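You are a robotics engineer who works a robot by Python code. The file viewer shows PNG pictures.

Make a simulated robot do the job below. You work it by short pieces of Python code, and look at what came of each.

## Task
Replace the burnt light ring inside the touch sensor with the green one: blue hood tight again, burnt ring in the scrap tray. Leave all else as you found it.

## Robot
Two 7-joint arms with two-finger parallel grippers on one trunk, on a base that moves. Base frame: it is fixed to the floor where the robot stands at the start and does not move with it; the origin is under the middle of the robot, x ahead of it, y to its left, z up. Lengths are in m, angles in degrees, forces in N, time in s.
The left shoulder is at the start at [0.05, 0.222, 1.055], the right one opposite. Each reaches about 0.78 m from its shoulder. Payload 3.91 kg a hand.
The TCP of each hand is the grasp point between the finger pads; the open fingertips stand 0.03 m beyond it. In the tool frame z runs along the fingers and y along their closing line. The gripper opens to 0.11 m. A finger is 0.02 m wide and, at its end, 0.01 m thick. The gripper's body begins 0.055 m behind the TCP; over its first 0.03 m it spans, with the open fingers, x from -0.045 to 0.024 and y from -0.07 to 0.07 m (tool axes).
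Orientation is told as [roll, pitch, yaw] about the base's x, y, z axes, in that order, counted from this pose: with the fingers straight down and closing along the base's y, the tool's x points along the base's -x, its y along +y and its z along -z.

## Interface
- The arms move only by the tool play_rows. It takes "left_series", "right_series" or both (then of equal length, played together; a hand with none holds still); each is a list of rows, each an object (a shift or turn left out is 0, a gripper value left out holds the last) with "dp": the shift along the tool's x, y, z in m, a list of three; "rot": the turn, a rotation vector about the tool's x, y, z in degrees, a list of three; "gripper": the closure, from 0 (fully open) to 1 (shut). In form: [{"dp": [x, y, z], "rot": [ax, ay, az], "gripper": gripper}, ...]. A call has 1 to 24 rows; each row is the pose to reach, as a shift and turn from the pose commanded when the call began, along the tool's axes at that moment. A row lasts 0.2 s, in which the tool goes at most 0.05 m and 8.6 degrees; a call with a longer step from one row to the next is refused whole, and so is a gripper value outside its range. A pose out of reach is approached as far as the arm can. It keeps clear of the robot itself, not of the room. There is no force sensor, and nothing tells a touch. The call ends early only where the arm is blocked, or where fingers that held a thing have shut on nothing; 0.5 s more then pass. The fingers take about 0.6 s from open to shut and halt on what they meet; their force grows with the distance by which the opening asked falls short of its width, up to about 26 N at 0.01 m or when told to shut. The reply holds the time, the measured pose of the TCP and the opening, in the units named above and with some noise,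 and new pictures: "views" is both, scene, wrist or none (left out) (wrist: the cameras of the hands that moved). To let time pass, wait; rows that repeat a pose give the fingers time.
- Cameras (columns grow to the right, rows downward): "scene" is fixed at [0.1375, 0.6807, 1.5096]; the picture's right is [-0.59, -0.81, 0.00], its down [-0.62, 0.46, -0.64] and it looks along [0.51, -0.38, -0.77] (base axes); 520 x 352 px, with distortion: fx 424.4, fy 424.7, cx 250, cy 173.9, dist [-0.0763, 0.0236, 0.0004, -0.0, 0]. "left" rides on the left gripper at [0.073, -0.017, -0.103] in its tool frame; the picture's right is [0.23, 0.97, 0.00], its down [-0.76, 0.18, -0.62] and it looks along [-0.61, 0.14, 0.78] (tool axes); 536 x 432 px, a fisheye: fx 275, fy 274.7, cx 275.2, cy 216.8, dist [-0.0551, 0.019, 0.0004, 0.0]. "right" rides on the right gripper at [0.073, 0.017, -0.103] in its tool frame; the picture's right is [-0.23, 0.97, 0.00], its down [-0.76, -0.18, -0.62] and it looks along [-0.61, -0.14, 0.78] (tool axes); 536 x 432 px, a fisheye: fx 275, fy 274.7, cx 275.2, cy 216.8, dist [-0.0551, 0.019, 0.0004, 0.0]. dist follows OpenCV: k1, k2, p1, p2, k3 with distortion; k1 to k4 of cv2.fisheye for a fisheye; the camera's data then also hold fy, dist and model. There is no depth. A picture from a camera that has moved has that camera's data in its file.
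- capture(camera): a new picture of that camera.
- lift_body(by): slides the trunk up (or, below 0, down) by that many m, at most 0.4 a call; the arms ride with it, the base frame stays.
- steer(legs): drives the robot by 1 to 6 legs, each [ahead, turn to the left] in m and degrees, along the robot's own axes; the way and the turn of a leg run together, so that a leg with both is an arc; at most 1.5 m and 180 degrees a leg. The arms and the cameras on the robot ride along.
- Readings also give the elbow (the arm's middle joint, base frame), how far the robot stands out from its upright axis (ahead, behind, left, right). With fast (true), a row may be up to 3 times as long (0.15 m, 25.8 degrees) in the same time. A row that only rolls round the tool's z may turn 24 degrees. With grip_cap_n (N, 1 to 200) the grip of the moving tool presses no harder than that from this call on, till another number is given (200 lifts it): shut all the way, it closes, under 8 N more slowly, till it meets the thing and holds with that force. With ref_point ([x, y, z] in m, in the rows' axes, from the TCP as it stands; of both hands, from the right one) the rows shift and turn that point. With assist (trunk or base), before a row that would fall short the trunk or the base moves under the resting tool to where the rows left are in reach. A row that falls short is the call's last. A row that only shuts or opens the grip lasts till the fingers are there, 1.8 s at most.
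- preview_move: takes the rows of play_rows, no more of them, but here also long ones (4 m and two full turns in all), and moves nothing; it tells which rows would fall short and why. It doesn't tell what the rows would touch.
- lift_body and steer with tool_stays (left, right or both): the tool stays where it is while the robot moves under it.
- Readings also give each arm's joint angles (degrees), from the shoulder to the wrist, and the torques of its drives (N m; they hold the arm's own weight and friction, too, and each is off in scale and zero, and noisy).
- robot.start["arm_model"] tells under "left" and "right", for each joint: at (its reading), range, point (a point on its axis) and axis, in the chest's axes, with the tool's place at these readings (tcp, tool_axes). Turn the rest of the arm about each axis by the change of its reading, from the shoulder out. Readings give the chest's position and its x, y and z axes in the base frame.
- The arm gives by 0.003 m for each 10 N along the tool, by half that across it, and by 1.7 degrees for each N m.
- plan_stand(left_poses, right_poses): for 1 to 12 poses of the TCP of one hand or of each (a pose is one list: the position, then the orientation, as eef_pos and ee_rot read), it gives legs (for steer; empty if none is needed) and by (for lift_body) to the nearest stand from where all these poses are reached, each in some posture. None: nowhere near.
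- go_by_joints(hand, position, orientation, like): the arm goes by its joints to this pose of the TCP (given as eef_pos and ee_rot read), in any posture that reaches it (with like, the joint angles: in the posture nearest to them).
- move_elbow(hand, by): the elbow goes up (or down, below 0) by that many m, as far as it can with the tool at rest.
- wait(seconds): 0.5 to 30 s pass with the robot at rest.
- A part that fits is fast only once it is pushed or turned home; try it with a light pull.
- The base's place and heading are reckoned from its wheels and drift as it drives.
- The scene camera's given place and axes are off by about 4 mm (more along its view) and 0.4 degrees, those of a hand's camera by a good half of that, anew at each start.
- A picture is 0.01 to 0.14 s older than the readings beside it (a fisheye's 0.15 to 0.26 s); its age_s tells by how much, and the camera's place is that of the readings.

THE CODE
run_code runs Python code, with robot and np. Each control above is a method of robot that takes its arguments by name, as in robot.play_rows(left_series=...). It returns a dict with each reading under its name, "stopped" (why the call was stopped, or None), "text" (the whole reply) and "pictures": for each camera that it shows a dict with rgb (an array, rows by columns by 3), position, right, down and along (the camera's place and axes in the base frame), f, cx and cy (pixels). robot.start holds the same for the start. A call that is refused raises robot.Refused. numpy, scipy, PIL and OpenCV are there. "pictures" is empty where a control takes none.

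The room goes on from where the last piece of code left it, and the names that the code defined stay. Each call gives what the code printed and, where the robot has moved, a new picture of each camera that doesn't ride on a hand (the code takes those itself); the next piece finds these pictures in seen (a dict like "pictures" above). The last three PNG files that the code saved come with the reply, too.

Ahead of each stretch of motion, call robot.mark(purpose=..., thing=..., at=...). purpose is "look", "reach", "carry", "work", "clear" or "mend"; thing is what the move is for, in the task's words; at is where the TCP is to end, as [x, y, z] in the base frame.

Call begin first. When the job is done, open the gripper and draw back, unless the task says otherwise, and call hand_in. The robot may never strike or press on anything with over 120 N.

Request:
begin()

```text
The code runs in /workdir/runs/start0.
time_s: 0.0
left_eef_pos: [0.3329, 0.3486, 1.0027]
left_ee_rot: [0.0, 0.1, 0.0]
left_grip_width: 0.11
left_joint angles: [-7.1, 112.9, 22.4, 117.3, 116.8, -91.8, 33.8]
left_joint torques: [5.61, 6.68, 5.06, -1.42, 0.08, 0.14, 0.27]
left_elbow: [0.0837, 0.4935, 1.1751]
right_eef_pos: [0.4009, 0.0429, 0.9841]
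right_ee_rot: [0.1, 0.0, 0.1]
right_grip_width: 0.11
right_joint angles: [94.6, 4.2, -72.8, 85.7, -86.6, 107.8, -97.2]
right_joint torques: [14.54, 1.11, 5.1, 0.37, 0.04, -0.14, -0.03]
right_elbow: [0.3472, -0.2235, 1.0863]
trunk travel left (down, up): [-0.297, 0.185]
robot x, y, heading: [0.0054, -0.0005, 0.1]
stands out: [0.446, 0.293, 0.566, 0.293]
chest position: [-0.001, 0.0014, 1.0555]
chest axes: [[1.0, 0.0, 0.0], [0.0, 1.0, 0.0], [0.0, 0.0, 1.0]]
at 0 s; pictures: scene
```

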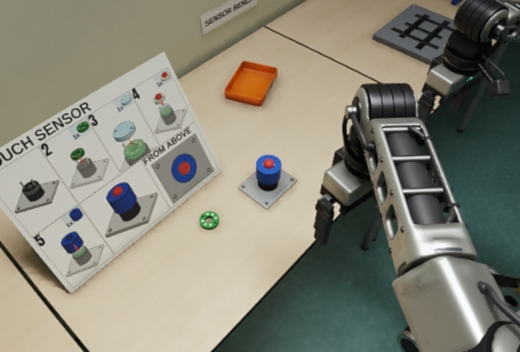

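```python
from PIL import Image
import cv2
print(robot.start.keys())
print(robot.start['text'])
print(robot.start['arm_model'])
p=robot.start['pictures']['scene']
print({k:v for k,v in p.items() if k!='rgb'})
def save(rgb,name,crop=None,s=1):
    im=Image.fromarray(np.asarray(rgb).astype(np.uint8))
    if crop: im=im.crop(crop)
    if s!=1: im=im.resize((int(im.width*s),int(im.height*s)),Image.LANCZOS)
    im.save(name)
save(p['rgb'],'scene0.png',(0,40,320,310),4)
L=robot.capture(camera='left'); R=robot.capture(camera='right')
print(L['text'])
save(L['pictures']['left']['rgb'],'l.png',None,2)
save(R['pictures']['right']['rgb'],'r.png',None,2)
```

```text
dict_keys(['stopped', 'text', 'time_s', 'left_eef_pos', 'left_ee_rot', 'left_grip_width', 'left_joint angles', 'left_joint torques', 'left_elbow', 'right_eef_pos', 'right_ee_rot', 'right_grip_width', 'right_joint angles', 'right_joint torques', 'right_elbow', 'trunk travel left (down, up)', 'robot x, y, heading', 'stands out', 'chest position', 'chest axes', 'pictures', 'arm_model'])
time_s: 0.0
left_eef_pos: [0.3329, 0.3486, 1.0027]
left_ee_rot: [0.0, 0.1, 0.0]
left_grip_width: 0.11
left_joint angles: [-7.1, 112.9, 22.4, 117.3, 116.8, -91.8, 33.8]
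left_joint torques: [5.61, 6.68, 5.06, -1.42, 0.08, 0.14, 0.27]
left_elbow: [0.0837, 0.4935, 1.1751]
right_eef_pos: [0.4009, 0.0429, 0.9841]
right_ee_rot: [0.1, 0.0, 0.1]
right_grip_width: 0.11
right_joint angles: [94.6, 4.2, -72.8, 85.7, -86.6, 107.8, -97.2]
right_joint torques: [14.54, 1.11, 5.1, 0.37, 0.04, -0.14, -0.03]
right_elbow: [0.3472, -0.2235, 1.0863]
trunk travel left (down, up): [-0.297, 0.185]
robot x, y, heading: [0.0054, -0.0005, 0.1]
stands out: [0.446, 0.293, 0.566, 0.293]
chest position: [-0.001, 0.0014, 1.0555]
chest axes: [[1.0, 0.0, 0.0], [0.0, 1.0, 0.0], [0.0, 0.0, 1.0]]
{'left': {'at': [-7.05, 112.9, 22.37, 117.32, 116.79, -91.77, 33.76], 'range': [[-66.0, 170.0], [-23.0, 147.0], [-147.0, 147.0], [2.0, 144.0], [-164.0, 164.0], [-115.0, 115.0], [-172.0, 172.0]], 'point': [[0.05, 0.1578, 0.0], [0.05, 0.2222, 0.0], [0.0543, 0.3045, 0.0345], [0.0834, 0.4934, 0.1196], [0.1698, 0.4573, 0.1315], [0.3326, 0.3488, 0.1376], [0.3327, 0.3488, 0.0826]], 'axis': [[0.0, -1.0, 0.0], [0.9924, 0.0, -0.1228], [-0.0478, -0.9212, -0.3862], [0.2731, 0.3599, -0.8921], [-0.8317, 0.5543, -0.031], [-0.5545, -0.8322, -0.0003], [-0.0002, -0.0002, 1.0]], 'slides': [False, False, False, False, False, False, False], 'tcp': [0.3327, 0.3488, -0.0524], 'tool_axes': [[-1.0, -0.0013, -0.0002], [-0.0013, 1.0, 0.0002], [0.0002, 0.0002, -1.0]]}, 'right': {'at': [94.58, 4.21, -72.77, 85.75, -86.56, 107.82, -97.23], 'range': [[-66.0, 170.0], [-23.0, 147.0], [-147.0, 147.0], [2.0, 144.0], [-164.0, 164.0], [-115.0, 115.0], [-172.0, 172.0]], 'point': [[0.05, -0.1578, 0.0], [0.05, -0.2222, 0.0], [0.1388, -0.2288, 0.0071], [0.3468, -0.225, 0.0297], [0.3776, -0.1409, 0.0591], [0.401, 0.0441, 0.119], [0.401, 0.0441, 0.064]], 'axis': [[0.0, -1.0, 0.0], [0.0799, 0.0, -0.9968], [0.9941, -0.0734, 0.0797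], [-0.098, -0.2955, 0.9503], [0.1198, 0.9445, 0.306], [-0.9921, 0.1258, 0.0001], [-0.0001, 0.0, -1.0]], 'slides': [False, False, False, False, False, False, False], 'tcp': [0.401, 0.0441, -0.071], 'tool_axes': [[-1.0, 0.0, 0.0001], [0.0, 1.0, 0.0], [-0.0001, 0.0, -1.0]]}}
{'position': array([0.1375, 0.6807, 1.5096]), 'right': array([-0.5908, -0.8069,  0.    ]), 'down': array([-0.6217,  0.4552, -0.6373]), 'along': array([ 0.5142, -0.3765, -0.7706]), 'f': 424.4, 'cx': 250.0, 'cy': 173.9, 'fy': 424.7, 'dist': array([-0.0763,  0.0236,  0.0004, -0.    ,  0.    ]), 'model': 'radial', 'age_s': 0.123}
taken
at 0 s; pictures: scene0.png, l.png, r.png
```

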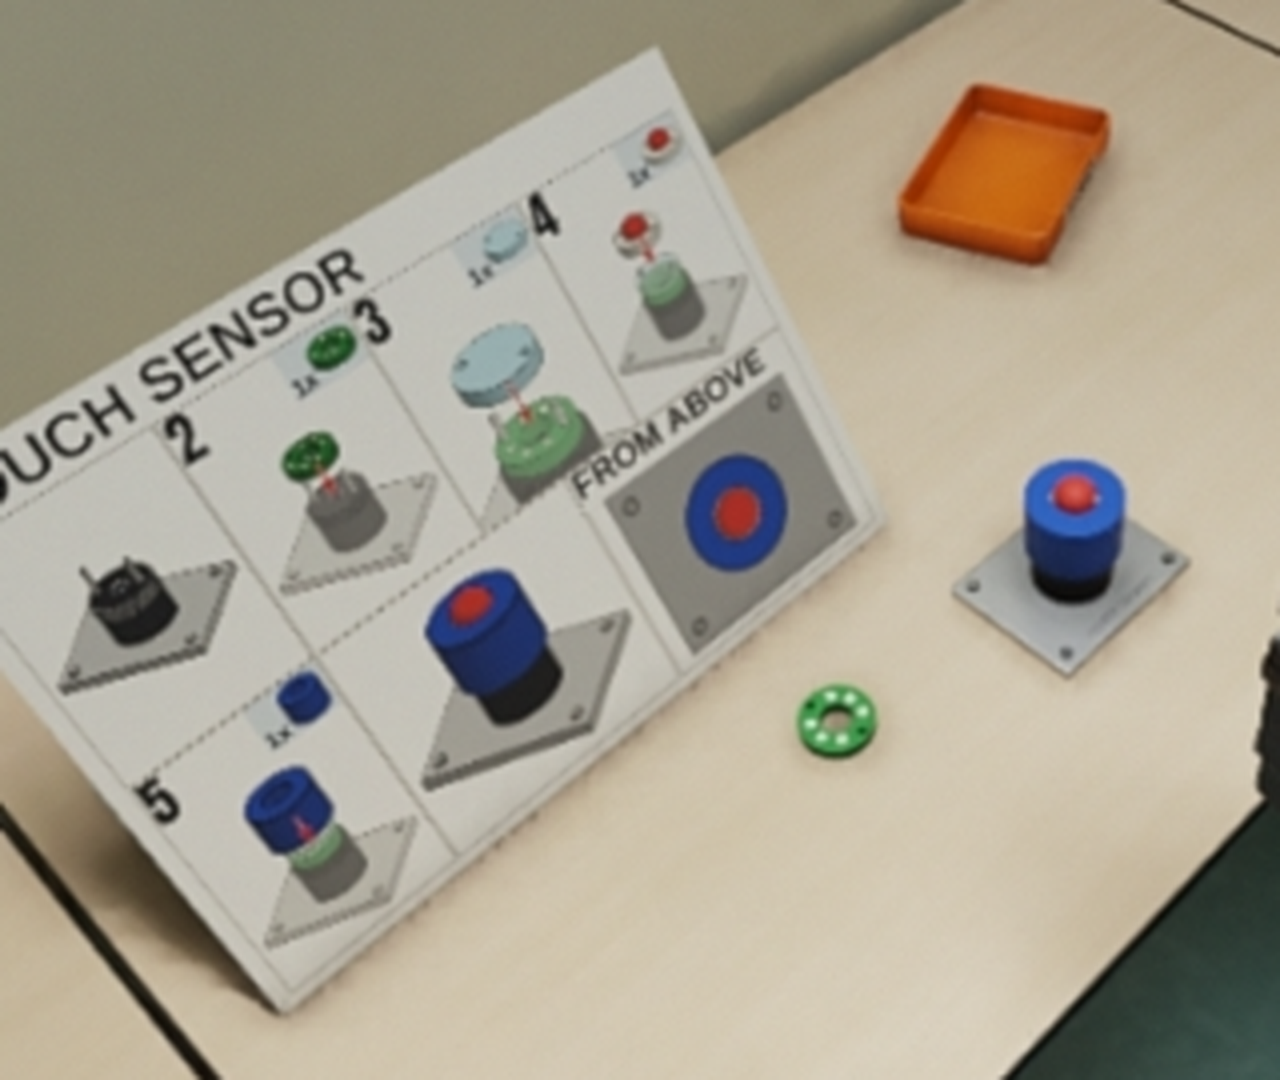

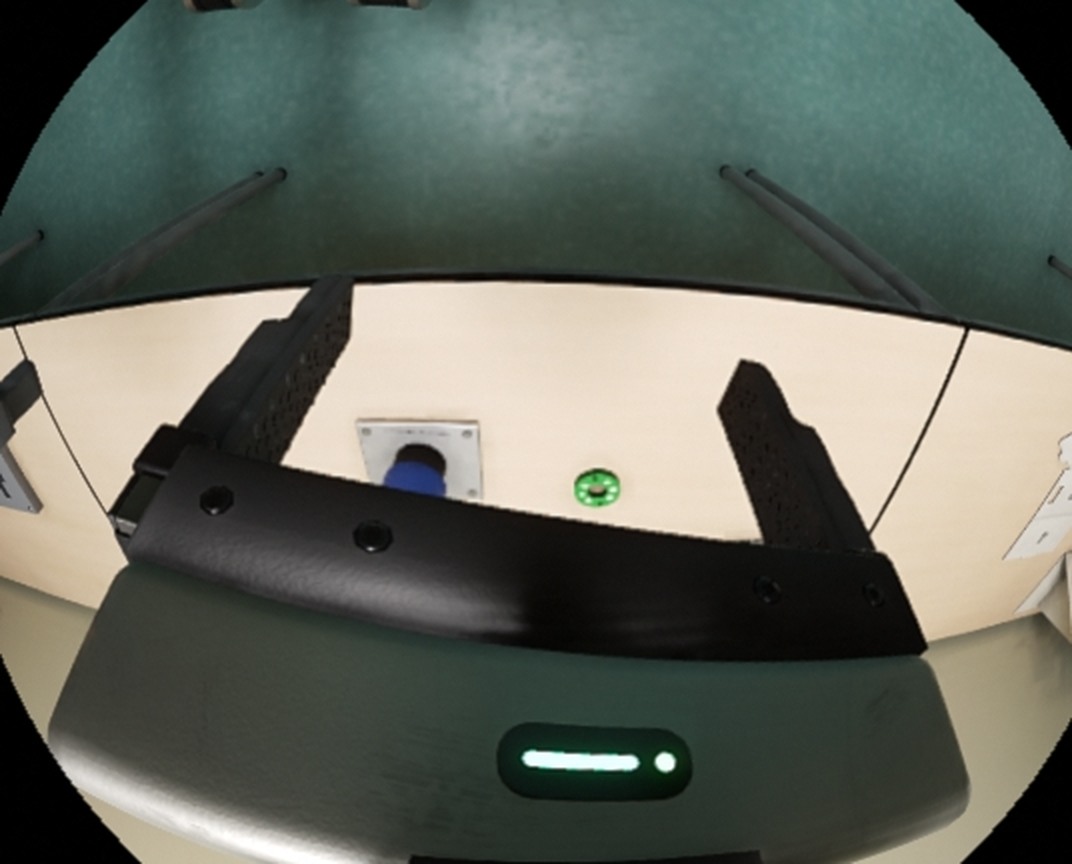

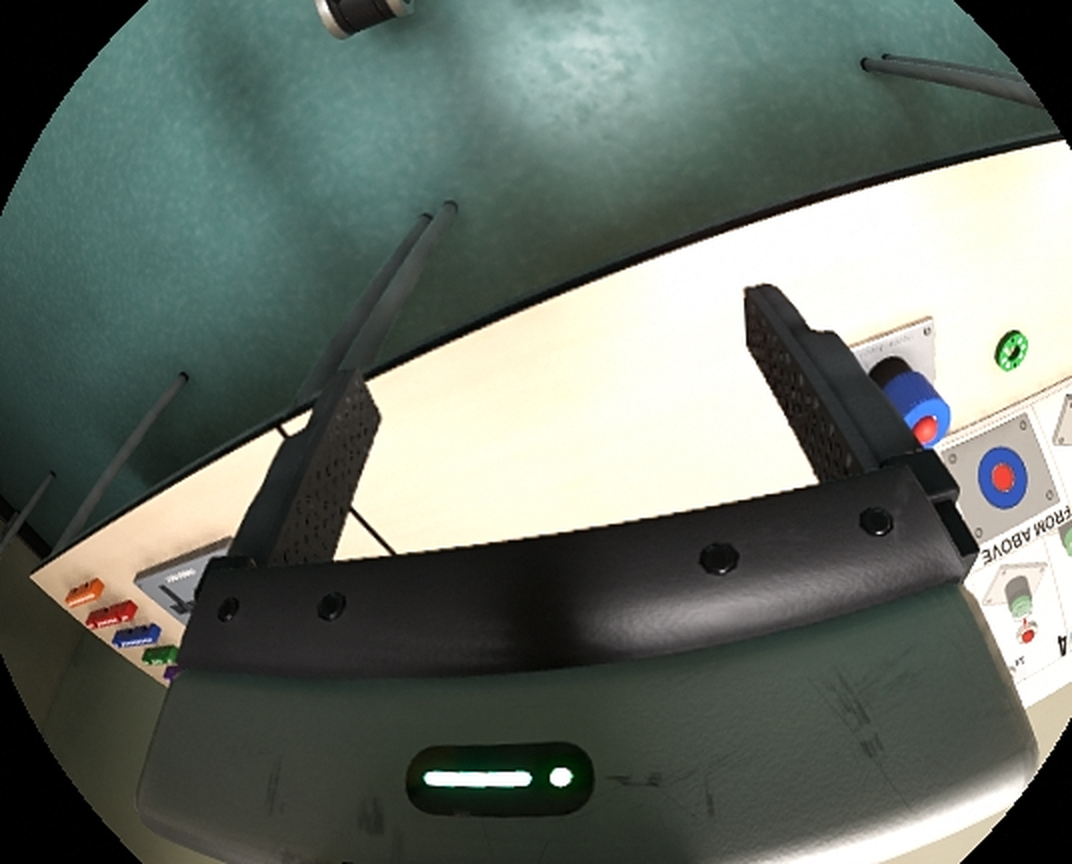

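```python
from scipy.spatial.transform import Rotation as Rot
from scipy.optimize import least_squares
def cap(cam,n=1):
    ps=[robot.capture(camera=cam)['pictures'][cam] for _ in range(n)]
    p=dict(ps[-1]); p['rgb']=np.mean([q['rgb'].astype(float) for q in ps],0)
    for k in ('position','right','down','along'): p[k]=np.mean([q[k] for q in ps],0)
    return p
def KD(p):
    return np.array([[p['f'],0,p['cx']],[0,p['fy'],p['cy']],[0,0,1.]]),np.array(p['dist'],float)
def RC(p):
    M=np.array([p['right'],p['down'],p['along']]).T
    u,s,vt=np.linalg.svd(M); return u@vt
def ray(p,uv):
    K,D=KD(p); a=np.array(uv,float).reshape(-1,1,2)
    if p['model']=='radial': n=cv2.undistortPoints(a,K,D)
    else: n=cv2.fisheye.undistortPoints(a,K,D[:4])
    n=n.reshape(-1,2); d=np.c_[n,np.ones(len(n))]@RC(p).T
    d/=np.linalg.norm(d,axis=1)[:,None]
    return d if np.ndim(uv)>1 else d[0]
def proj(p,X):
    K,D=KD(p); X=np.array(X,float); c=(X.reshape(-1,3)-p['position'])@RC(p)
    z=np.zeros(3)
    if p['model']=='radial': u=cv2.projectPoints(c.reshape(-1,1,3),z,z,K,D)[0]
    else: u=cv2.fisheye.projectPoints(c.reshape(-1,1,3),z,z,K,D[:4])[0]
    u=u.reshape(-1,2)
    return u if X.ndim>1 else u[0]
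def onz(p,uv,z):
    d=ray(p,uv); o=np.array(p['position'])
    t=(z-o[2])/d[...,2]
    return o+d*np.asarray(t)[...,None]
def tri(obs):
    A=np.zeros((3,3));b=np.zeros(3)
    for p,uv in obs:
        d=ray(p,uv);M=np.eye(3)-np.outer(d,d);A+=M;b+=M@p['position']
    X=np.linalg.solve(A,b)
    return X,[np.round(proj(p,X)-uv,1) for p,uv in obs]
S0=cap('scene',8);L0=cap('left',6);R0=cap('right',6)
print({k:v for k,v in L0.items() if k!='rgb'})
print('ring',tri([(S0,(209.3,219.8)),(L0,(298.5,244)),(R0,(506,175.5))]))
print('corner near-left',tri([(S0,(266.5,208.5)),(L0,(240,210.5)),(R0,(466,158.5))]))
print('corner near-right',tri([(S0,(297,180.5)),(L0,(178.5,210))]))
print('dome',tri([(S0,(268.5,163)),(R0,(463,215))]))
save(S0['rgb'],'a.png',(190,135,310,245),9)
save(L0['rgb'],'b.png',(165,190,325,270),7)
save(R0['rgb'],'c.png',(410,140,536,350),5)
```

```text
{'position': array([0.2591, 0.331 , 1.1051]), 'right': array([-0.2282,  0.9736,  0.0023]), 'down': array([0.7625, 0.1772, 0.6222]), 'along': array([ 0.6054,  0.1438, -0.7828]), 'f': 275.0, 'cx': 275.2, 'cy': 216.8, 'fy': 274.7, 'dist': array([-0.0551,  0.019 ,  0.0004,  0.    ]), 'model': 'fisheye', 'age_s': 0.19}
ring (array([0.59399533, 0.45387061, 0.74403166]), [array([0.3, 1.1]), array([-0.3,  1.3]), array([-0.2,  0. ])])
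corner near-left (array([0.54501891, 0.33653911, 0.74155199]), [array([0.3, 1.6]), array([-1.,  2.]), array([-0.1, -0.1])])
corner near-right (array([0.5708535 , 0.2275989 , 0.73569418]), [array([-0.1,  0.9]), array([-0.8,  0.9])])
dome (array([0.59950526, 0.29236114, 0.81664443]), [array([0.2, 0.5]), array([-0. ,  0.8])])
at 0 s; pictures: a.png, b.png, c.png
```

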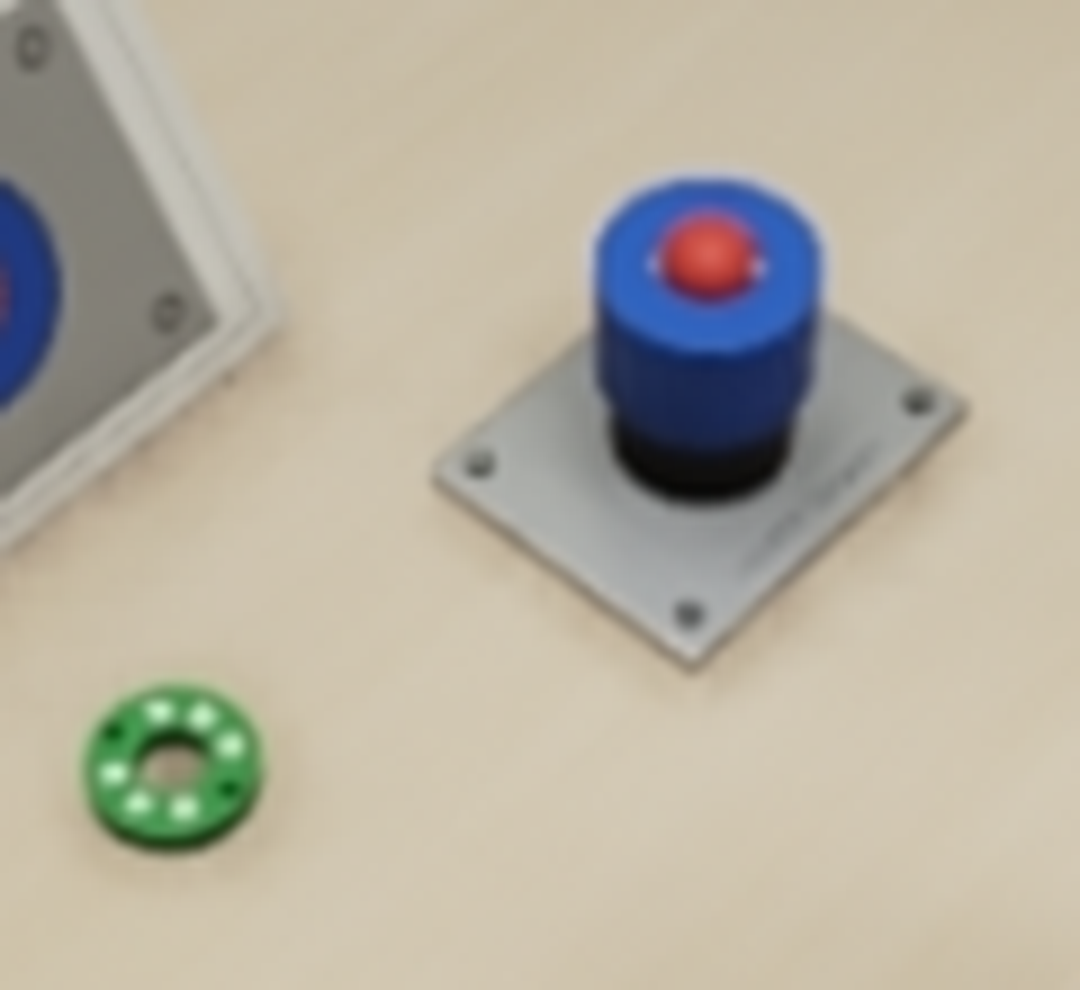

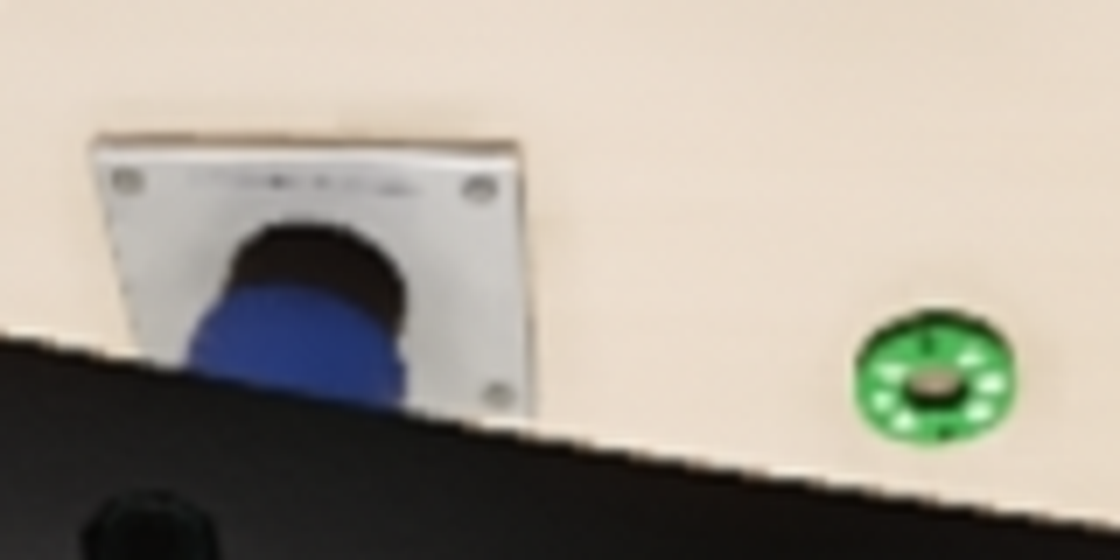

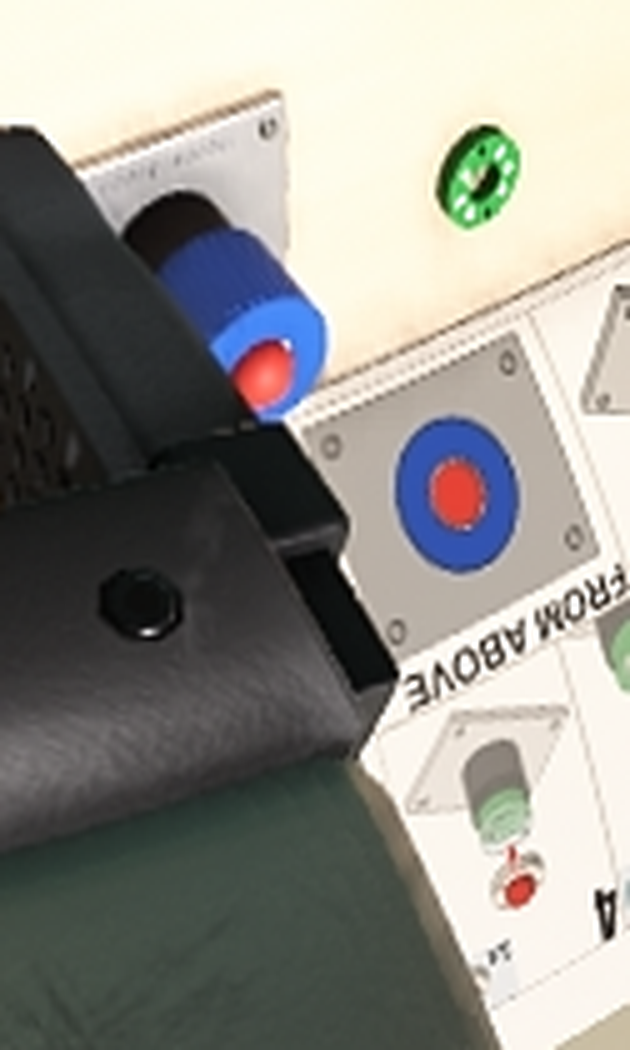

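```python
S0=cap('scene',16)
# board corners (scene px): TR (163.8,51.5), BR(221.5,171), BL(71,293); TL out of view
zt=0.737
BR=onz(S0,(221.5,171),zt);BL=onz(S0,(71,293),zt)
print(BR,BL,np.linalg.norm(BR-BL))
e=(BR-BL)/np.linalg.norm(BR-BL)
d=ray(S0,(163.8,51.5));t=((BR-S0['position'])@e)/(d@e);TR=S0['position']+t*d;print(TR,np.linalg.norm(TR-BR))
TL=BL+TR-BR;print(TL)
W,H=1500,1060
u,v=np.meshgrid(np.linspace(0,1,W),np.linspace(0,1,H))
X=TL+u[...,None]*(TR-TL)+v[...,None]*(BL-TL)
m=proj(S0,X.reshape(-1,3)).reshape(H,W,2).astype(np.float32)
im=cv2.remap(S0['rgb'].astype(np.float32),m[...,0],m[...,1],cv2.INTER_LANCZOS4)
im=im+1.0*(im-cv2.GaussianBlur(im,(0,0),7))
save(np.clip(im*1.2,0,255),'a.png')
for uv in [(243,61),(277.5,68),(262,100),(225,92)]: print(onz(S0,uv,zt+0.02))
for uv in [(315,240),(213,351)]: print('edge',onz(S0,uv,zt))
save(S0['rgb'],'b.png',(180,0,400,130),6)
```

```text
[0.70028785 0.35258005 0.737     ] [0.61641741 0.76195394 0.737     ] 0.41787704760251604
[0.84615538 0.38246465 1.00164849] 0.3036597536987898
[0.76228493 0.79183853 1.00164849]
[1.00300337 0.07276111 0.757     ]
[0.91570224 0.01143759 0.757     ]
[0.82907523 0.13423616 0.757     ]
[0.91585586 0.19595675 0.757     ]
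edge [0.42725543 0.29940434 0.737     ]
edge [0.36319109 0.59679452 0.737     ]
at 0 s; pictures: a.png, b.png
```

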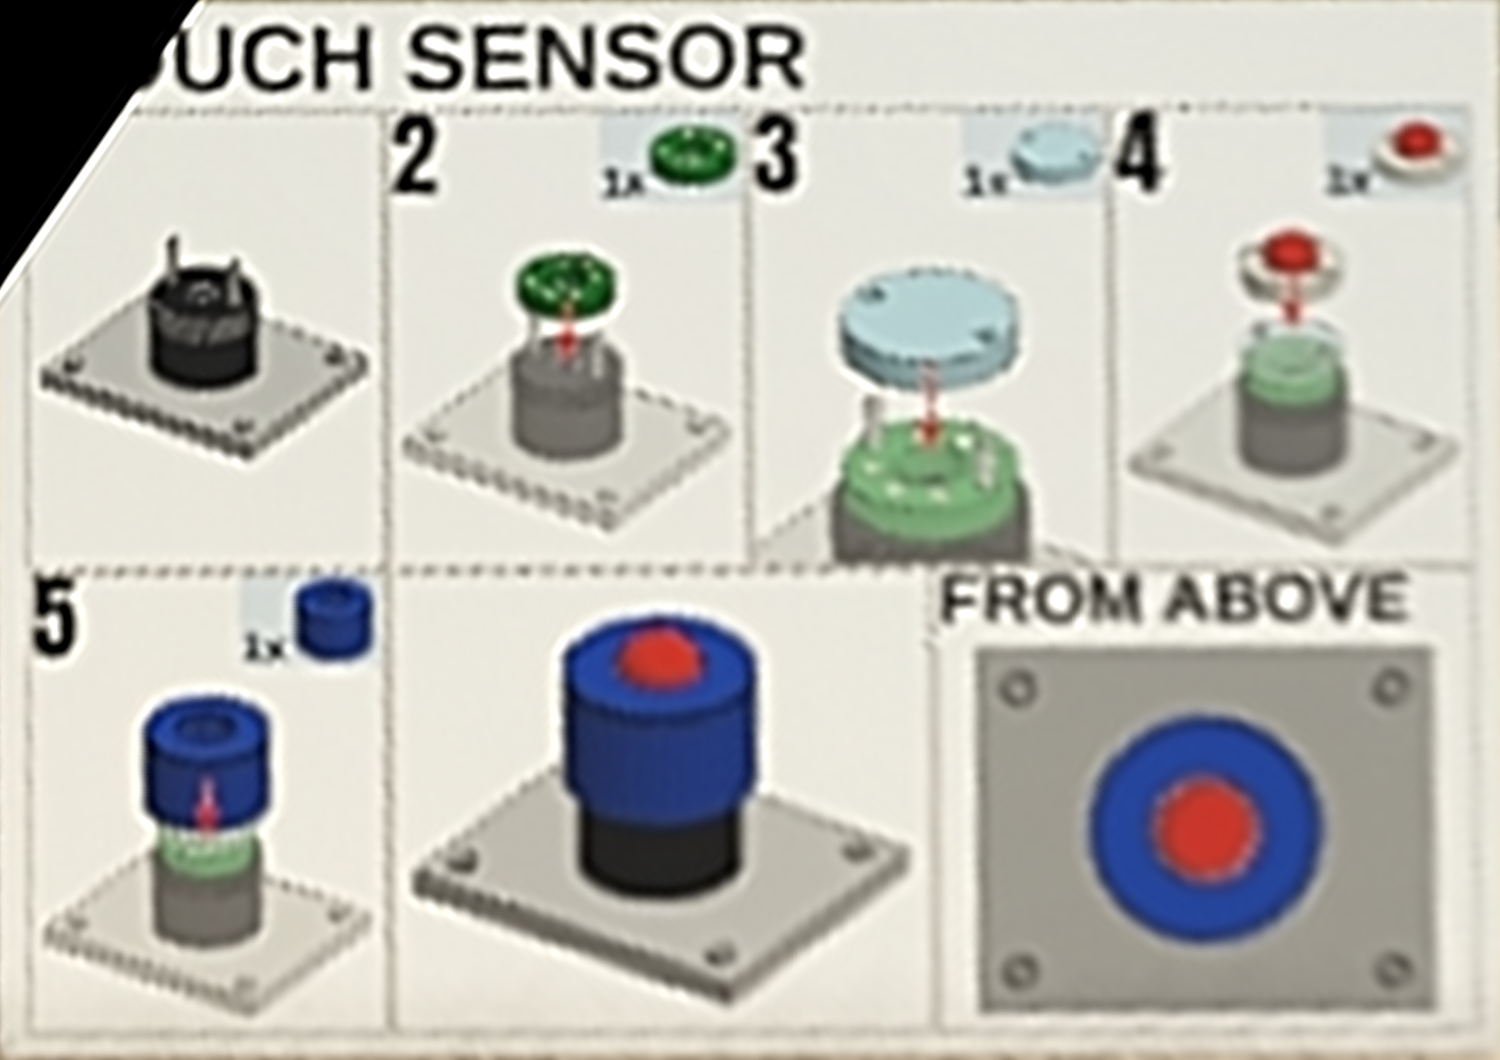

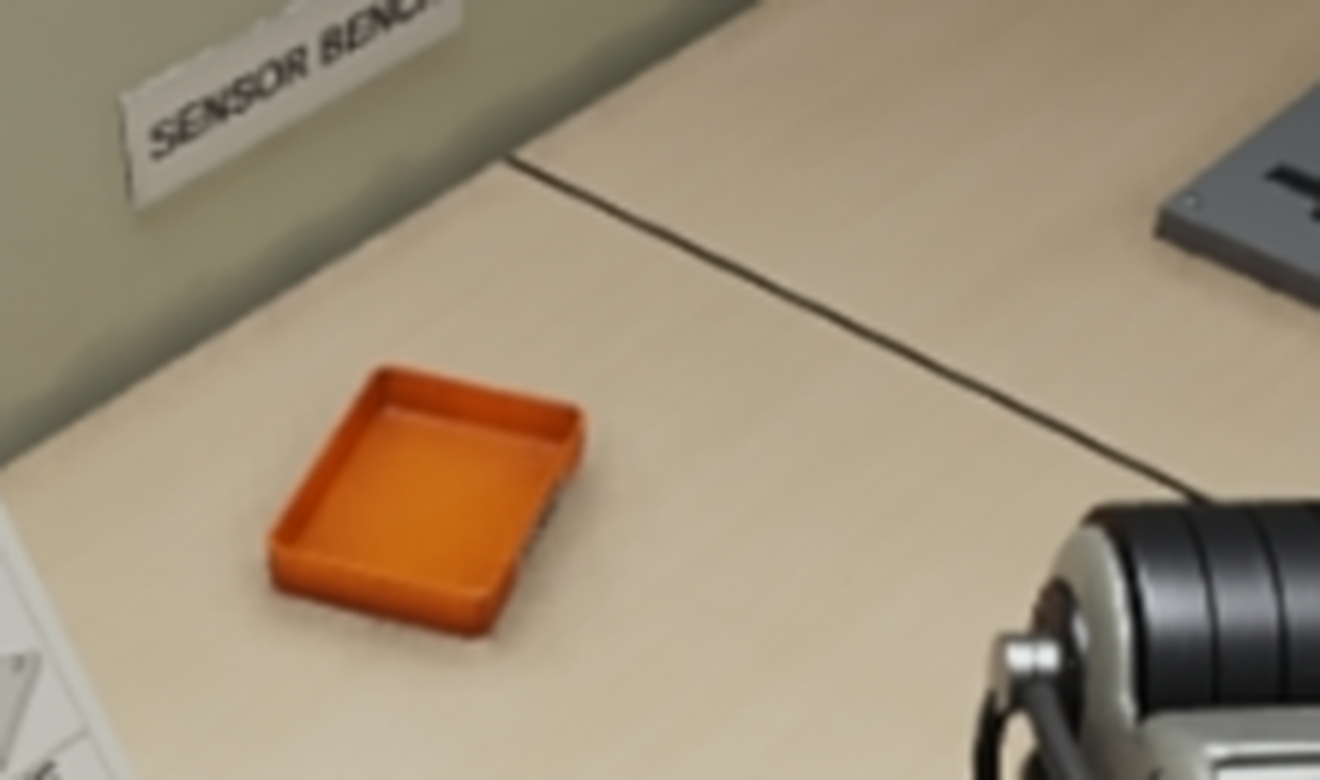

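```python
c=robot.capture(camera='right');print(c.keys())
P=np.array([np.r_[(q:=robot.capture(camera='right')['pictures']['right'])['position'],q['along'],q['right']] for _ in range(6)]);print(P)
AM=robot.start['arm_model']
def fk(h,q):
    m=AM[h];R=np.eye(3);t=np.zeros(3);pts=[]
    for i in range(7):
        a=np.array(m['axis'][i]);a/=np.linalg.norm(a);p=np.array(m['point'][i])
        pts.append(R@p+t)
        Ri=Rot.from_rotvec(a*np.radians(q[i]-m['at'][i])).as_matrix()
        t=R@(p-Ri@p)+t;R=R@Ri
    return R@np.array(m['tcp'])+t,R@np.array(m['tool_axes']).T,np.array(pts)
RD=np.diag([-1.,1,-1])
def Rrpy(r): return Rot.from_euler('xyz',r,degrees=True).as_matrix()@RD
def rpyR(R): return Rot.from_matrix(R@RD).as_euler('xyz',degrees=True)
def ik(h,pos,rpy,stand,cz=1.055,q0=None):
    Rb=Rot.from_euler('z',stand[2],degrees=True).as_matrix()
    p=Rb.T@(np.array(pos)-[stand[0],stand[1],cz]);R=Rb.T@Rrpy(rpy)
    m=AM[h];q0=np.array(m['at'] if q0 is None else q0,float);rg=np.array(m['range'])
    def f(q):
        t,Q,_=fk(h,q);return np.r_[(t-p)*1000,Rot.from_matrix(Q@R.T).as_rotvec()*300,(q-q0)*0.003]
    s=least_squares(f,np.clip(q0,rg[:,0]+1,rg[:,1]-1),bounds=(rg[:,0],rg[:,1]))
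    return np.round(s.x),round(np.linalg.norm(s.fun[:6]),1),np.round(Rb@fk(h,s.x)[2][3]+[stand[0],stand[1],cz],2)
for st in [(0.244,0.064,30),(0.225,0.059,30)]:
    print(st)
    for h,pos,yaw in [('right',(0.6,0.292,0.82),30),('right',(0.6,0.292,0.82),102),('right',(0.6,0.292,0.92),102),('right',(0.9,0.105,0.78),30),('right',(0.9,0.105,0.86),30),('right',(0.6,0.12,0.77),30),('right',(0.72,0.17,0.77),30),('right',(0.594,0.454,0.77),60),('left',(0.594,0.454,0.77),10),('left',(0.6,0.292,0.82),-60)]:
        print(h,pos,yaw,*ik(h,pos,(0,0,yaw),st))
print(robot.plan_stand(left_poses=[[0.594,0.454,0.77,0,0,10],[0.6,0.292,0.82,0,0,-60]],right_poses=[[0.6,0.292,0.82,0,0,30],[0.9,0.105,0.78,0,0,30]]))
save(S0['rgb'],'a.png',None,2.5)
for uv in [(110,3),(195,2)]: print(onz(L0,uv,0.03))
print(onz(R0,(182,8),0.03))
for uv in [(141,87),(362,86)]: print('leg',onz(L0,uv,0.0))
```

```text
dict_keys(['stopped', 'text', 'taken', 'pictures'])
[[ 3.2800e-01  6.0300e-02  1.0862e+00  6.0540e-01 -1.4140e-01 -7.8330e-01
   2.2670e-01  9.7390e-01 -7.0000e-04]
 [ 3.2800e-01  6.0300e-02  1.0862e+00  6.0540e-01 -1.4140e-01 -7.8330e-01
   2.2670e-01  9.7390e-01 -7.0000e-04]
 [ 3.2800e-01  6.0300e-02  1.0862e+00  6.0540e-01 -1.4140e-01 -7.8330e-01
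   2.2670e-01  9.7390e-01 -7.0000e-04]
 [ 3.2800e-01  6.0300e-02  1.0862e+00  6.0540e-01 -1.4140e-01 -7.8330e-01
   2.2670e-01  9.7390e-01 -7.0000e-04]
 [ 3.2800e-01  6.0300e-02  1.0862e+00  6.0540e-01 -1.4140e-01 -7.8330e-01
   2.2670e-01  9.7390e-01 -7.0000e-04]
 [ 3.2800e-01  6.0300e-02  1.0862e+00  6.0540e-01 -1.4140e-01 -7.8330e-01
   2.2670e-01  9.7390e-01 -7.0000e-04]]
(0.244, 0.064, 30)
right (0.6, 0.292, 0.82) 30 [  79.   11.  -85.   89. -101.   93. -102.] 0.0 [0.67 0.01 1.  ]
right (0.6, 0.292, 0.82) 102 [  90.   10.  -99.   90.  -90.   81. -172.] 4.4 [0.67 0.02 1.05]
right (0.6, 0.292, 0.92) 102 [  90.   10.  -80.   90.  -90.  100. -172.] 4.9 [0.67 0.02 1.06]
right (0.9, 0.105, 0.78) 30 [  78.   31.  -83.   49.  -98.   84. -163.] 0.0 [ 0.69 -0.09  1.  ]
right (0.9, 0.105, 0.86) 30 [  85.   33.  -81.   52.  -97.   93. -161.] 0.0 [ 0.7  -0.1   1.04]
right (0.6, 0.12, 0.77) 30 [  71.   43.  -89.  123. -108.   88. -100.] 0.0 [ 0.68 -0.16  0.98]
right (0.72, 0.17, 0.77) 30 [  74.   35.  -86.   93. -103.   86. -122.] 0.0 [ 0.69 -0.12  0.99]
right (0.594, 0.454, 0.77) 60 [  78.  -23.  -90.   33. -100.   81. -153.] 22.6 [0.56 0.14 1.  ]
left (0.594, 0.454, 0.77) 10 [-66. 147.  42.  98. 109. -50.  30.] 53.6 [0.31 0.53 1.15]
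left (0.6, 0.292, 0.82) -60 [-66. 147.  59. 115. 101. -58. -16.] 96.8 [0.31 0.53 1.15]
(0.225, 0.059, 30)
right (0.6, 0.292, 0.82) 30 [  80.   10.  -85.   85. -101.   92. -106.] 0.0 [0.65 0.01 1.  ]
right (0.6, 0.292, 0.82) 102 [  91.   11. -100.   89.  -90.   80. -172.] 16.7 [0.65 0.01 1.06]
right (0.6, 0.292, 0.92) 102 [  91.   11.  -82.   88.  -90.   99. -172.] 18.2 [0.65 0.01 1.07]
right (0.9, 0.105, 0.78) 30 [  79.   25.  -83.   36.  -98.   84. -169.] 0.0 [ 0.67 -0.07  1.  ]
right (0.9, 0.105, 0.86) 30 [  87.   28.  -81.   41.  -97.   92. -167.] 0.0 [ 0.68 -0.08  1.04]
right (0.6, 0.12, 0.77) 30 [  71.   43.  -88.  119. -107.   87. -103.] 0.0 [ 0.66 -0.16  0.98]
right (0.72, 0.17, 0.77) 30 [  75.   34.  -85.   88. -103.   85. -126.] 0.0 [ 0.67 -0.11  0.99]
right (0.594, 0.454, 0.77) 60 [  78.  -23.  -90.   30. -100.   80. -156.] 29.1 [0.54 0.14 1.  ]
left (0.594, 0.454, 0.77) 10 [-66. 147.  42.  96. 110. -50.  28.] 66.4 [0.29 0.53 1.15]
left (0.6, 0.292, 0.82) -60 [-66. 147.  59. 112. 102. -57. -18.] 106.4 [0.29 0.52 1.15]
{'stopped': None, 'text': 'legs: [[0.0, 36.9], [0.375, 0.0], [0.0, -21.9]]\nby: -0.1', 'legs': [[0.0, 36.9], [0.375, 0.0], [0.0, -21.9]], 'by': -0.1, 'pictures': {}}
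[ 0.15702144 -0.38264762  0.03      ]
[0.16152129 0.00372525 0.03      ]
[ 0.10232643 -0.2427657   0.03      ]
leg [ 0.5487518  -0.19189385  0.        ]
leg [0.36300623 0.72472742 0.        ]
at 0 s; pictures: scene, a.png
```

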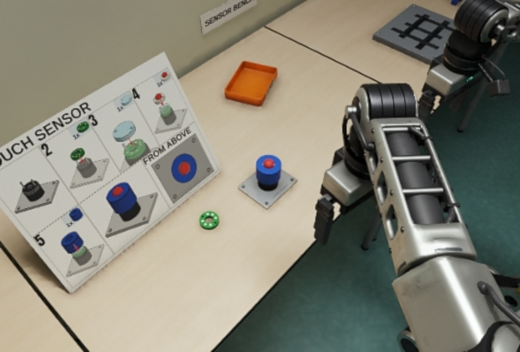

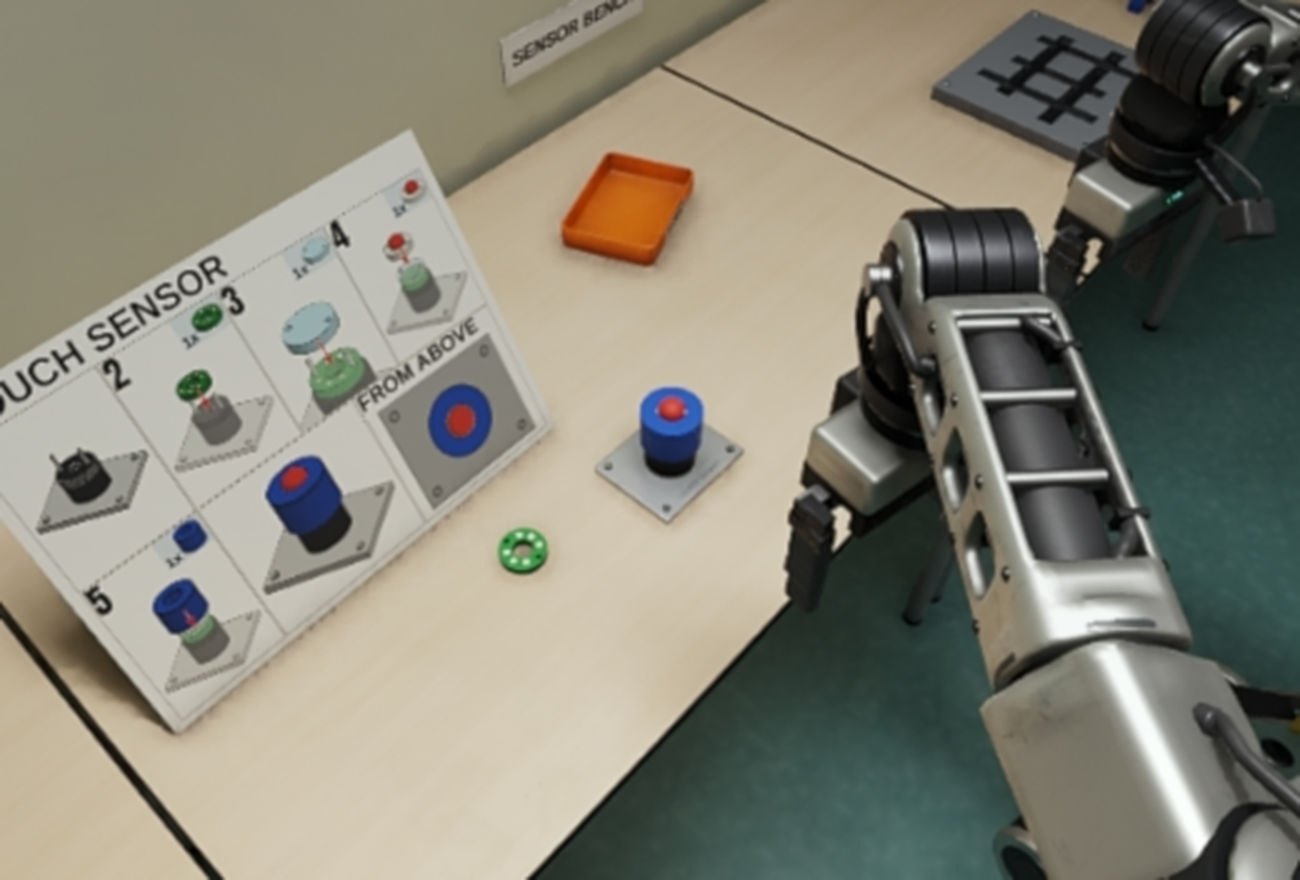

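```python
a=robot.capture(camera='right')['pictures']['right']['rgb'].astype(float);b=robot.capture(camera='right')['pictures']['right']['rgb'].astype(float);print('noise',np.std(a-b))
for st in [(0.2,0.081,45),(0.21,0.085,45)]:
    print(st)
    for h,pos,yaw in [('right',(0.6,0.292,0.82),12),('right',(0.6,0.292,0.92),-78),('right',(0.9,0.105,0.78),0),('right',(0.9,0.105,0.86),0),('right',(0.58,0.14,0.77),12),('right',(0.72,0.17,0.77),12),('right',(0.594,0.454,0.77),10),('right',(0.5,0.42,0.77),10)]:
        print(h,pos,yaw,*ik(h,pos,(0,0,yaw),st))
print(proj(L0,[0.1375,0.68,0.0]),proj(L0,[0.1375,0.68,0.4]))
```

```text
noise 1.4619500626381834
(0.2, 0.081, 45)
right (0.6, 0.292, 0.82) 12 [  76.   37.  -80.  103. -101.   93.  -82.] 0.0 [0.68 0.01 1.  ]
right (0.6, 0.292, 0.92) -78 [ 85.  36. -73. 103. -91. 105.   9.] 0.0 [0.68 0.03 1.04]
right (0.9, 0.105, 0.78) 0 [  74.   56.  -79.   56.  -96.   83. -135.] 0.0 [ 0.68 -0.08  1.01]
right (0.9, 0.105, 0.86) 0 [  83.   58.  -78.   60.  -96.   93. -134.] 0.0 [ 0.69 -0.09  1.04]
right (0.58, 0.14, 0.77) 12 [  68.   65.  -88.  131. -109.   83.  -79.] 0.0 [ 0.67 -0.13  1.  ]
right (0.72, 0.17, 0.77) 12 [  71.   62.  -84.  102. -101.   82. -107.] 0.0 [ 0.68 -0.11  1.01]
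right (0.594, 0.454, 0.77) 10 [  77.    3.  -85.   53. -103.   85.  -96.] 0.0 [0.6  0.17 0.99]
right (0.5, 0.42, 0.77) 10 [  74.    7.  -86.   77. -106.   88.  -75.] 0.0 [0.61 0.15 0.97]
(0.21, 0.085, 45)
right (0.6, 0.292, 0.82) 12 [  75.   37.  -80.  106. -101.   94.  -80.] 0.0 [0.69 0.02 1.  ]
right (0.6, 0.292, 0.92) -78 [ 85.  36. -73. 105. -90. 104.  12.] 0.0 [0.69 0.03 1.04]
right (0.9, 0.105, 0.78) 0 [  73.   58.  -80.   61.  -96.   83. -133.] 0.0 [ 0.69 -0.09  1.01]
right (0.9, 0.105, 0.86) 0 [  82.   60.  -78.   64.  -96.   93. -132.] 0.0 [ 0.69 -0.1   1.04]
right (0.58, 0.14, 0.77) 12 [  67.   65.  -88.  134. -110.   83.  -77.] 0.0 [ 0.68 -0.13  1.  ]
right (0.72, 0.17, 0.77) 12 [  71.   63.  -84.  104. -101.   82. -105.] 0.0 [ 0.69 -0.11  1.01]
right (0.594, 0.454, 0.77) 10 [  77.    4.  -86.   56. -103.   85.  -93.] 0.0 [0.61 0.17 0.99]
right (0.5, 0.42, 0.77) 10 [  74.    7.  -86.   79. -106.   89.  -73.] 0.0 [0.62 0.16 0.97]
[367.87444773  34.54924205] [413.7680199   39.14838647]
at 0 s; pictures: none, as the robot has not moved
```

```python
robot.mark(purpose='reach',thing='blue hood',at=[0.45,0.39,0.984])
r=robot.steer(legs=[[0.22,45]]);print(r['text'])
last=r
V={}
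V['a0']=cap('right',6);S1=cap('scene',6);L1=cap('left',4)
print(S1['position'])
save(V['a0']['rgb'],'a.png',None,2);save(L1['rgb'],'b.png',None,2)
```

```text
time_s: 2.6
left_eef_pos: [0.1854, 0.563, 1.0024]
left_ee_rot: [0.1, 0.1, 44.9]
left_grip_width: 0.11
left_joint angles: [-7.0, 112.9, 22.3, 117.3, 116.7, -91.8, 33.7]
left_joint torques: [5.27, 6.92, 5.08, -1.62, 0.05, 0.11, 0.24]
left_elbow: [-0.0947, 0.4898, 1.1735]
right_eef_pos: [0.4484, 0.3946, 0.9843]
right_ee_rot: [0.0, -0.1, 44.9]
right_grip_width: 0.11
right_joint angles: [94.6, 4.1, -72.8, 85.7, -86.6, 107.8, -97.3]
right_joint torques: [14.06, 1.27, 4.84, 0.27, 0.02, -0.16, -0.03]
right_elbow: [0.6009, 0.1682, 1.0838]
trunk travel left (down, up): [-0.297, 0.185]
robot x, y, heading: [0.1976, 0.0805, 45.0]
stands out: [0.446, 0.293, 0.566, 0.293]
chest position: [0.1978, 0.0804, 1.0546]
chest axes: [[0.7087, 0.7056, -0.0001], [-0.7056, 0.7087, -0.0002], [0.0, 0.0002, 1.0]]
[0.1375 0.6807 1.5096]
at 3 s; pictures: scene, a.png, b.png
```

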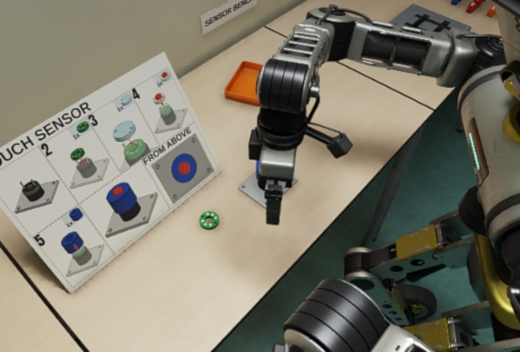

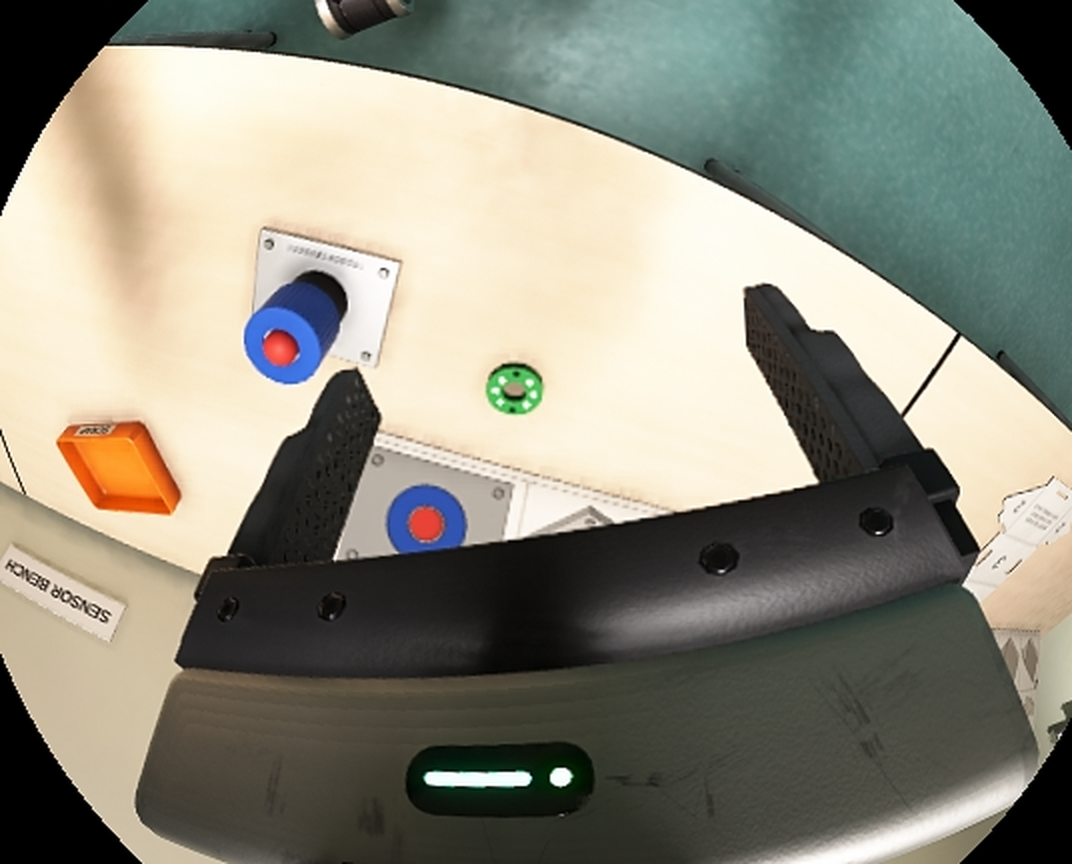

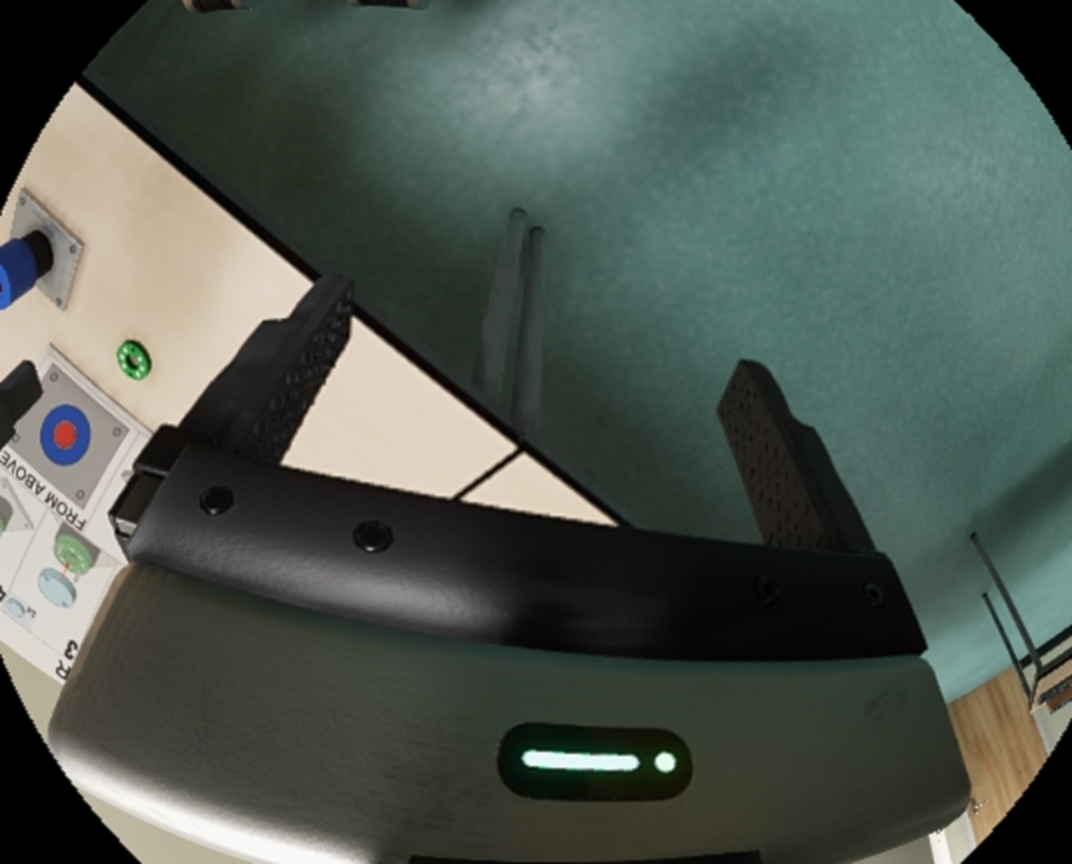

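```python
print('dome',tri([(S0,(268.3,163)),(V['a0'],(140,174))]),onz(V['a0'],(140,174),0.815),'ring',tri([(S0,(208.7,219)),(V['a0'],(257,195.5))]))
CMD={'p':np.array([0.4484,0.3946,0.9843]),'yaw':44.9,'g':0.0}
LOG=[]
def Ry(y): return Rrpy((0,0,y))
def rows_for(pts):
    R0_=Ry(CMD['yaw']);rows=[]
    for p,y,g in pts:
        dy=(-(y-CMD['yaw'])+180)%360-180
        row={'dp':[float(v) for v in R0_.T@(np.array(p)-CMD['p'])],'rot':[0.,0.,float(dy)]}
        if g is not None: row['gripper']=float(g)
        rows.append(row)
    return rows
def status(r):
    e=(np.array(r['right_eef_pos'])-CMD['p'])*1000;ey=(r['right_ee_rot'][2]-CMD['yaw']+180)%360-180
    print('t',r['time_s'],'pos',r['right_eef_pos'],'rot',r['right_ee_rot'],'err mm',np.round(e,1),'eyaw %.1f'%ey,'w',r['right_grip_width'],'stop',r['stopped'])
    print('   q',r['right_joint angles'],'tau',r['right_joint torques'],'cz',r['chest position'][2])
def play(pts,**kw):
    global last
    r=robot.play_rows(right_series=rows_for(pts),**kw);last=r
    CMD['p']=np.array(pts[-1][0],float);CMD['yaw']=pts[-1][1]
    LOG.append((CMD['p'].copy(),CMD['yaw'],{k:v for k,v in r.items() if k!='pictures'}))
    status(r)
    if r['stopped']: print(r['text']); raise RuntimeError('stopped')
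    return r
def path(wps,step=0.04,ang=8.0,g=None,nmin=1):
    # flowing path through waypoints [(pos,yaw)], eased at both ends
    P=np.array([np.r_[CMD['p'],CMD['yaw']]]+[np.r_[p,y] for p,y in wps])
    c=np.r_[0,np.cumsum(np.maximum(np.linalg.norm(np.diff(P[:,:3],axis=0),axis=1)/step,np.abs(np.diff(P[:,3]))/ang))]
    n=max(nmin,int(np.ceil(c[-1]+(1 if c[-1]>1 else 0))))
    w=np.ones(n)
    if n>2: w[0]=w[-1]=0.5
    s=np.cumsum(w)/w.sum()*c[-1]
    Q=np.array([np.interp(s,c,P[:,i]) for i in range(4)]).T
    return [(q[:3],q[3],g) for q in Q]
def go(wps,step=0.04,ang=8.0,g=None,nmin=1,**kw):
    pts=path(wps,step,ang,g,nmin)
    while pts:
        r=play(pts[:24],**kw);pts=pts[24:]
    return r
def shot(name,n=6):
    p=cap('right',n);p['cmd']=(CMD['p'].copy(),CMD['yaw']);p['tcp']=np.array(last['right_eef_pos']);p['rpy']=np.array(last['right_ee_rot']);p['w']=last['right_grip_width'];V[name]=p;return p
V['a0'].update(cmd=(CMD['p'].copy(),CMD['yaw']),tcp=np.array(last['right_eef_pos']),rpy=np.array(last['right_ee_rot']),w=0.11)
robot.mark(purpose='reach',thing='blue hood',at=[0.6,0.292,0.815])
go([((0.555,0.325,0.915),-50)]);shot('a1')
go([((0.6,0.292,0.875),-145)]);shot('a2')
save(V['a1']['rgb'],'a.png',None,2);save(V['a2']['rgb'],'b.png',None,2)
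```

```text
dome (array([0.60132888, 0.29146421, 0.813943  ]), [array([0.1, 0.7]), array([-0.7,  0.9])]) [0.59870692 0.29232042 0.815     ] ring (array([0.59566215, 0.45406855, 0.74708156]), [array([0.3, 0.6]), array([-0.5,  0.9])])
t 5.6 pos [0.556, 0.3261, 0.9145] rot [0.2, 0.2, -49.9] err mm [ 1.   1.1 -0.5] eyaw 0.1 w 0.11 stop None
   q [93.8, 28.6, -85.5, 100.3, -85.7, 95.4, -13.2] tau [13.8, 0.7, 5.6, -0.15, 0.04, -0.09, -0.1] cz 1.055
t 8.7 pos [0.6001, 0.2925, 0.8743] rot [0.0, 0.2, -145.0] err mm [ 0.1  0.5 -0.7] eyaw 0.0 w 0.11 stop None
   q [92.0, 37.8, -90.6, 103.4, -88.6, 90.1, 75.5] tau [14.08, 0.22, 5.66, -0.08, -0.03, -0.15, -0.03] cz 1.0547
at 9 s; pictures: scene, a.png, b.png
```

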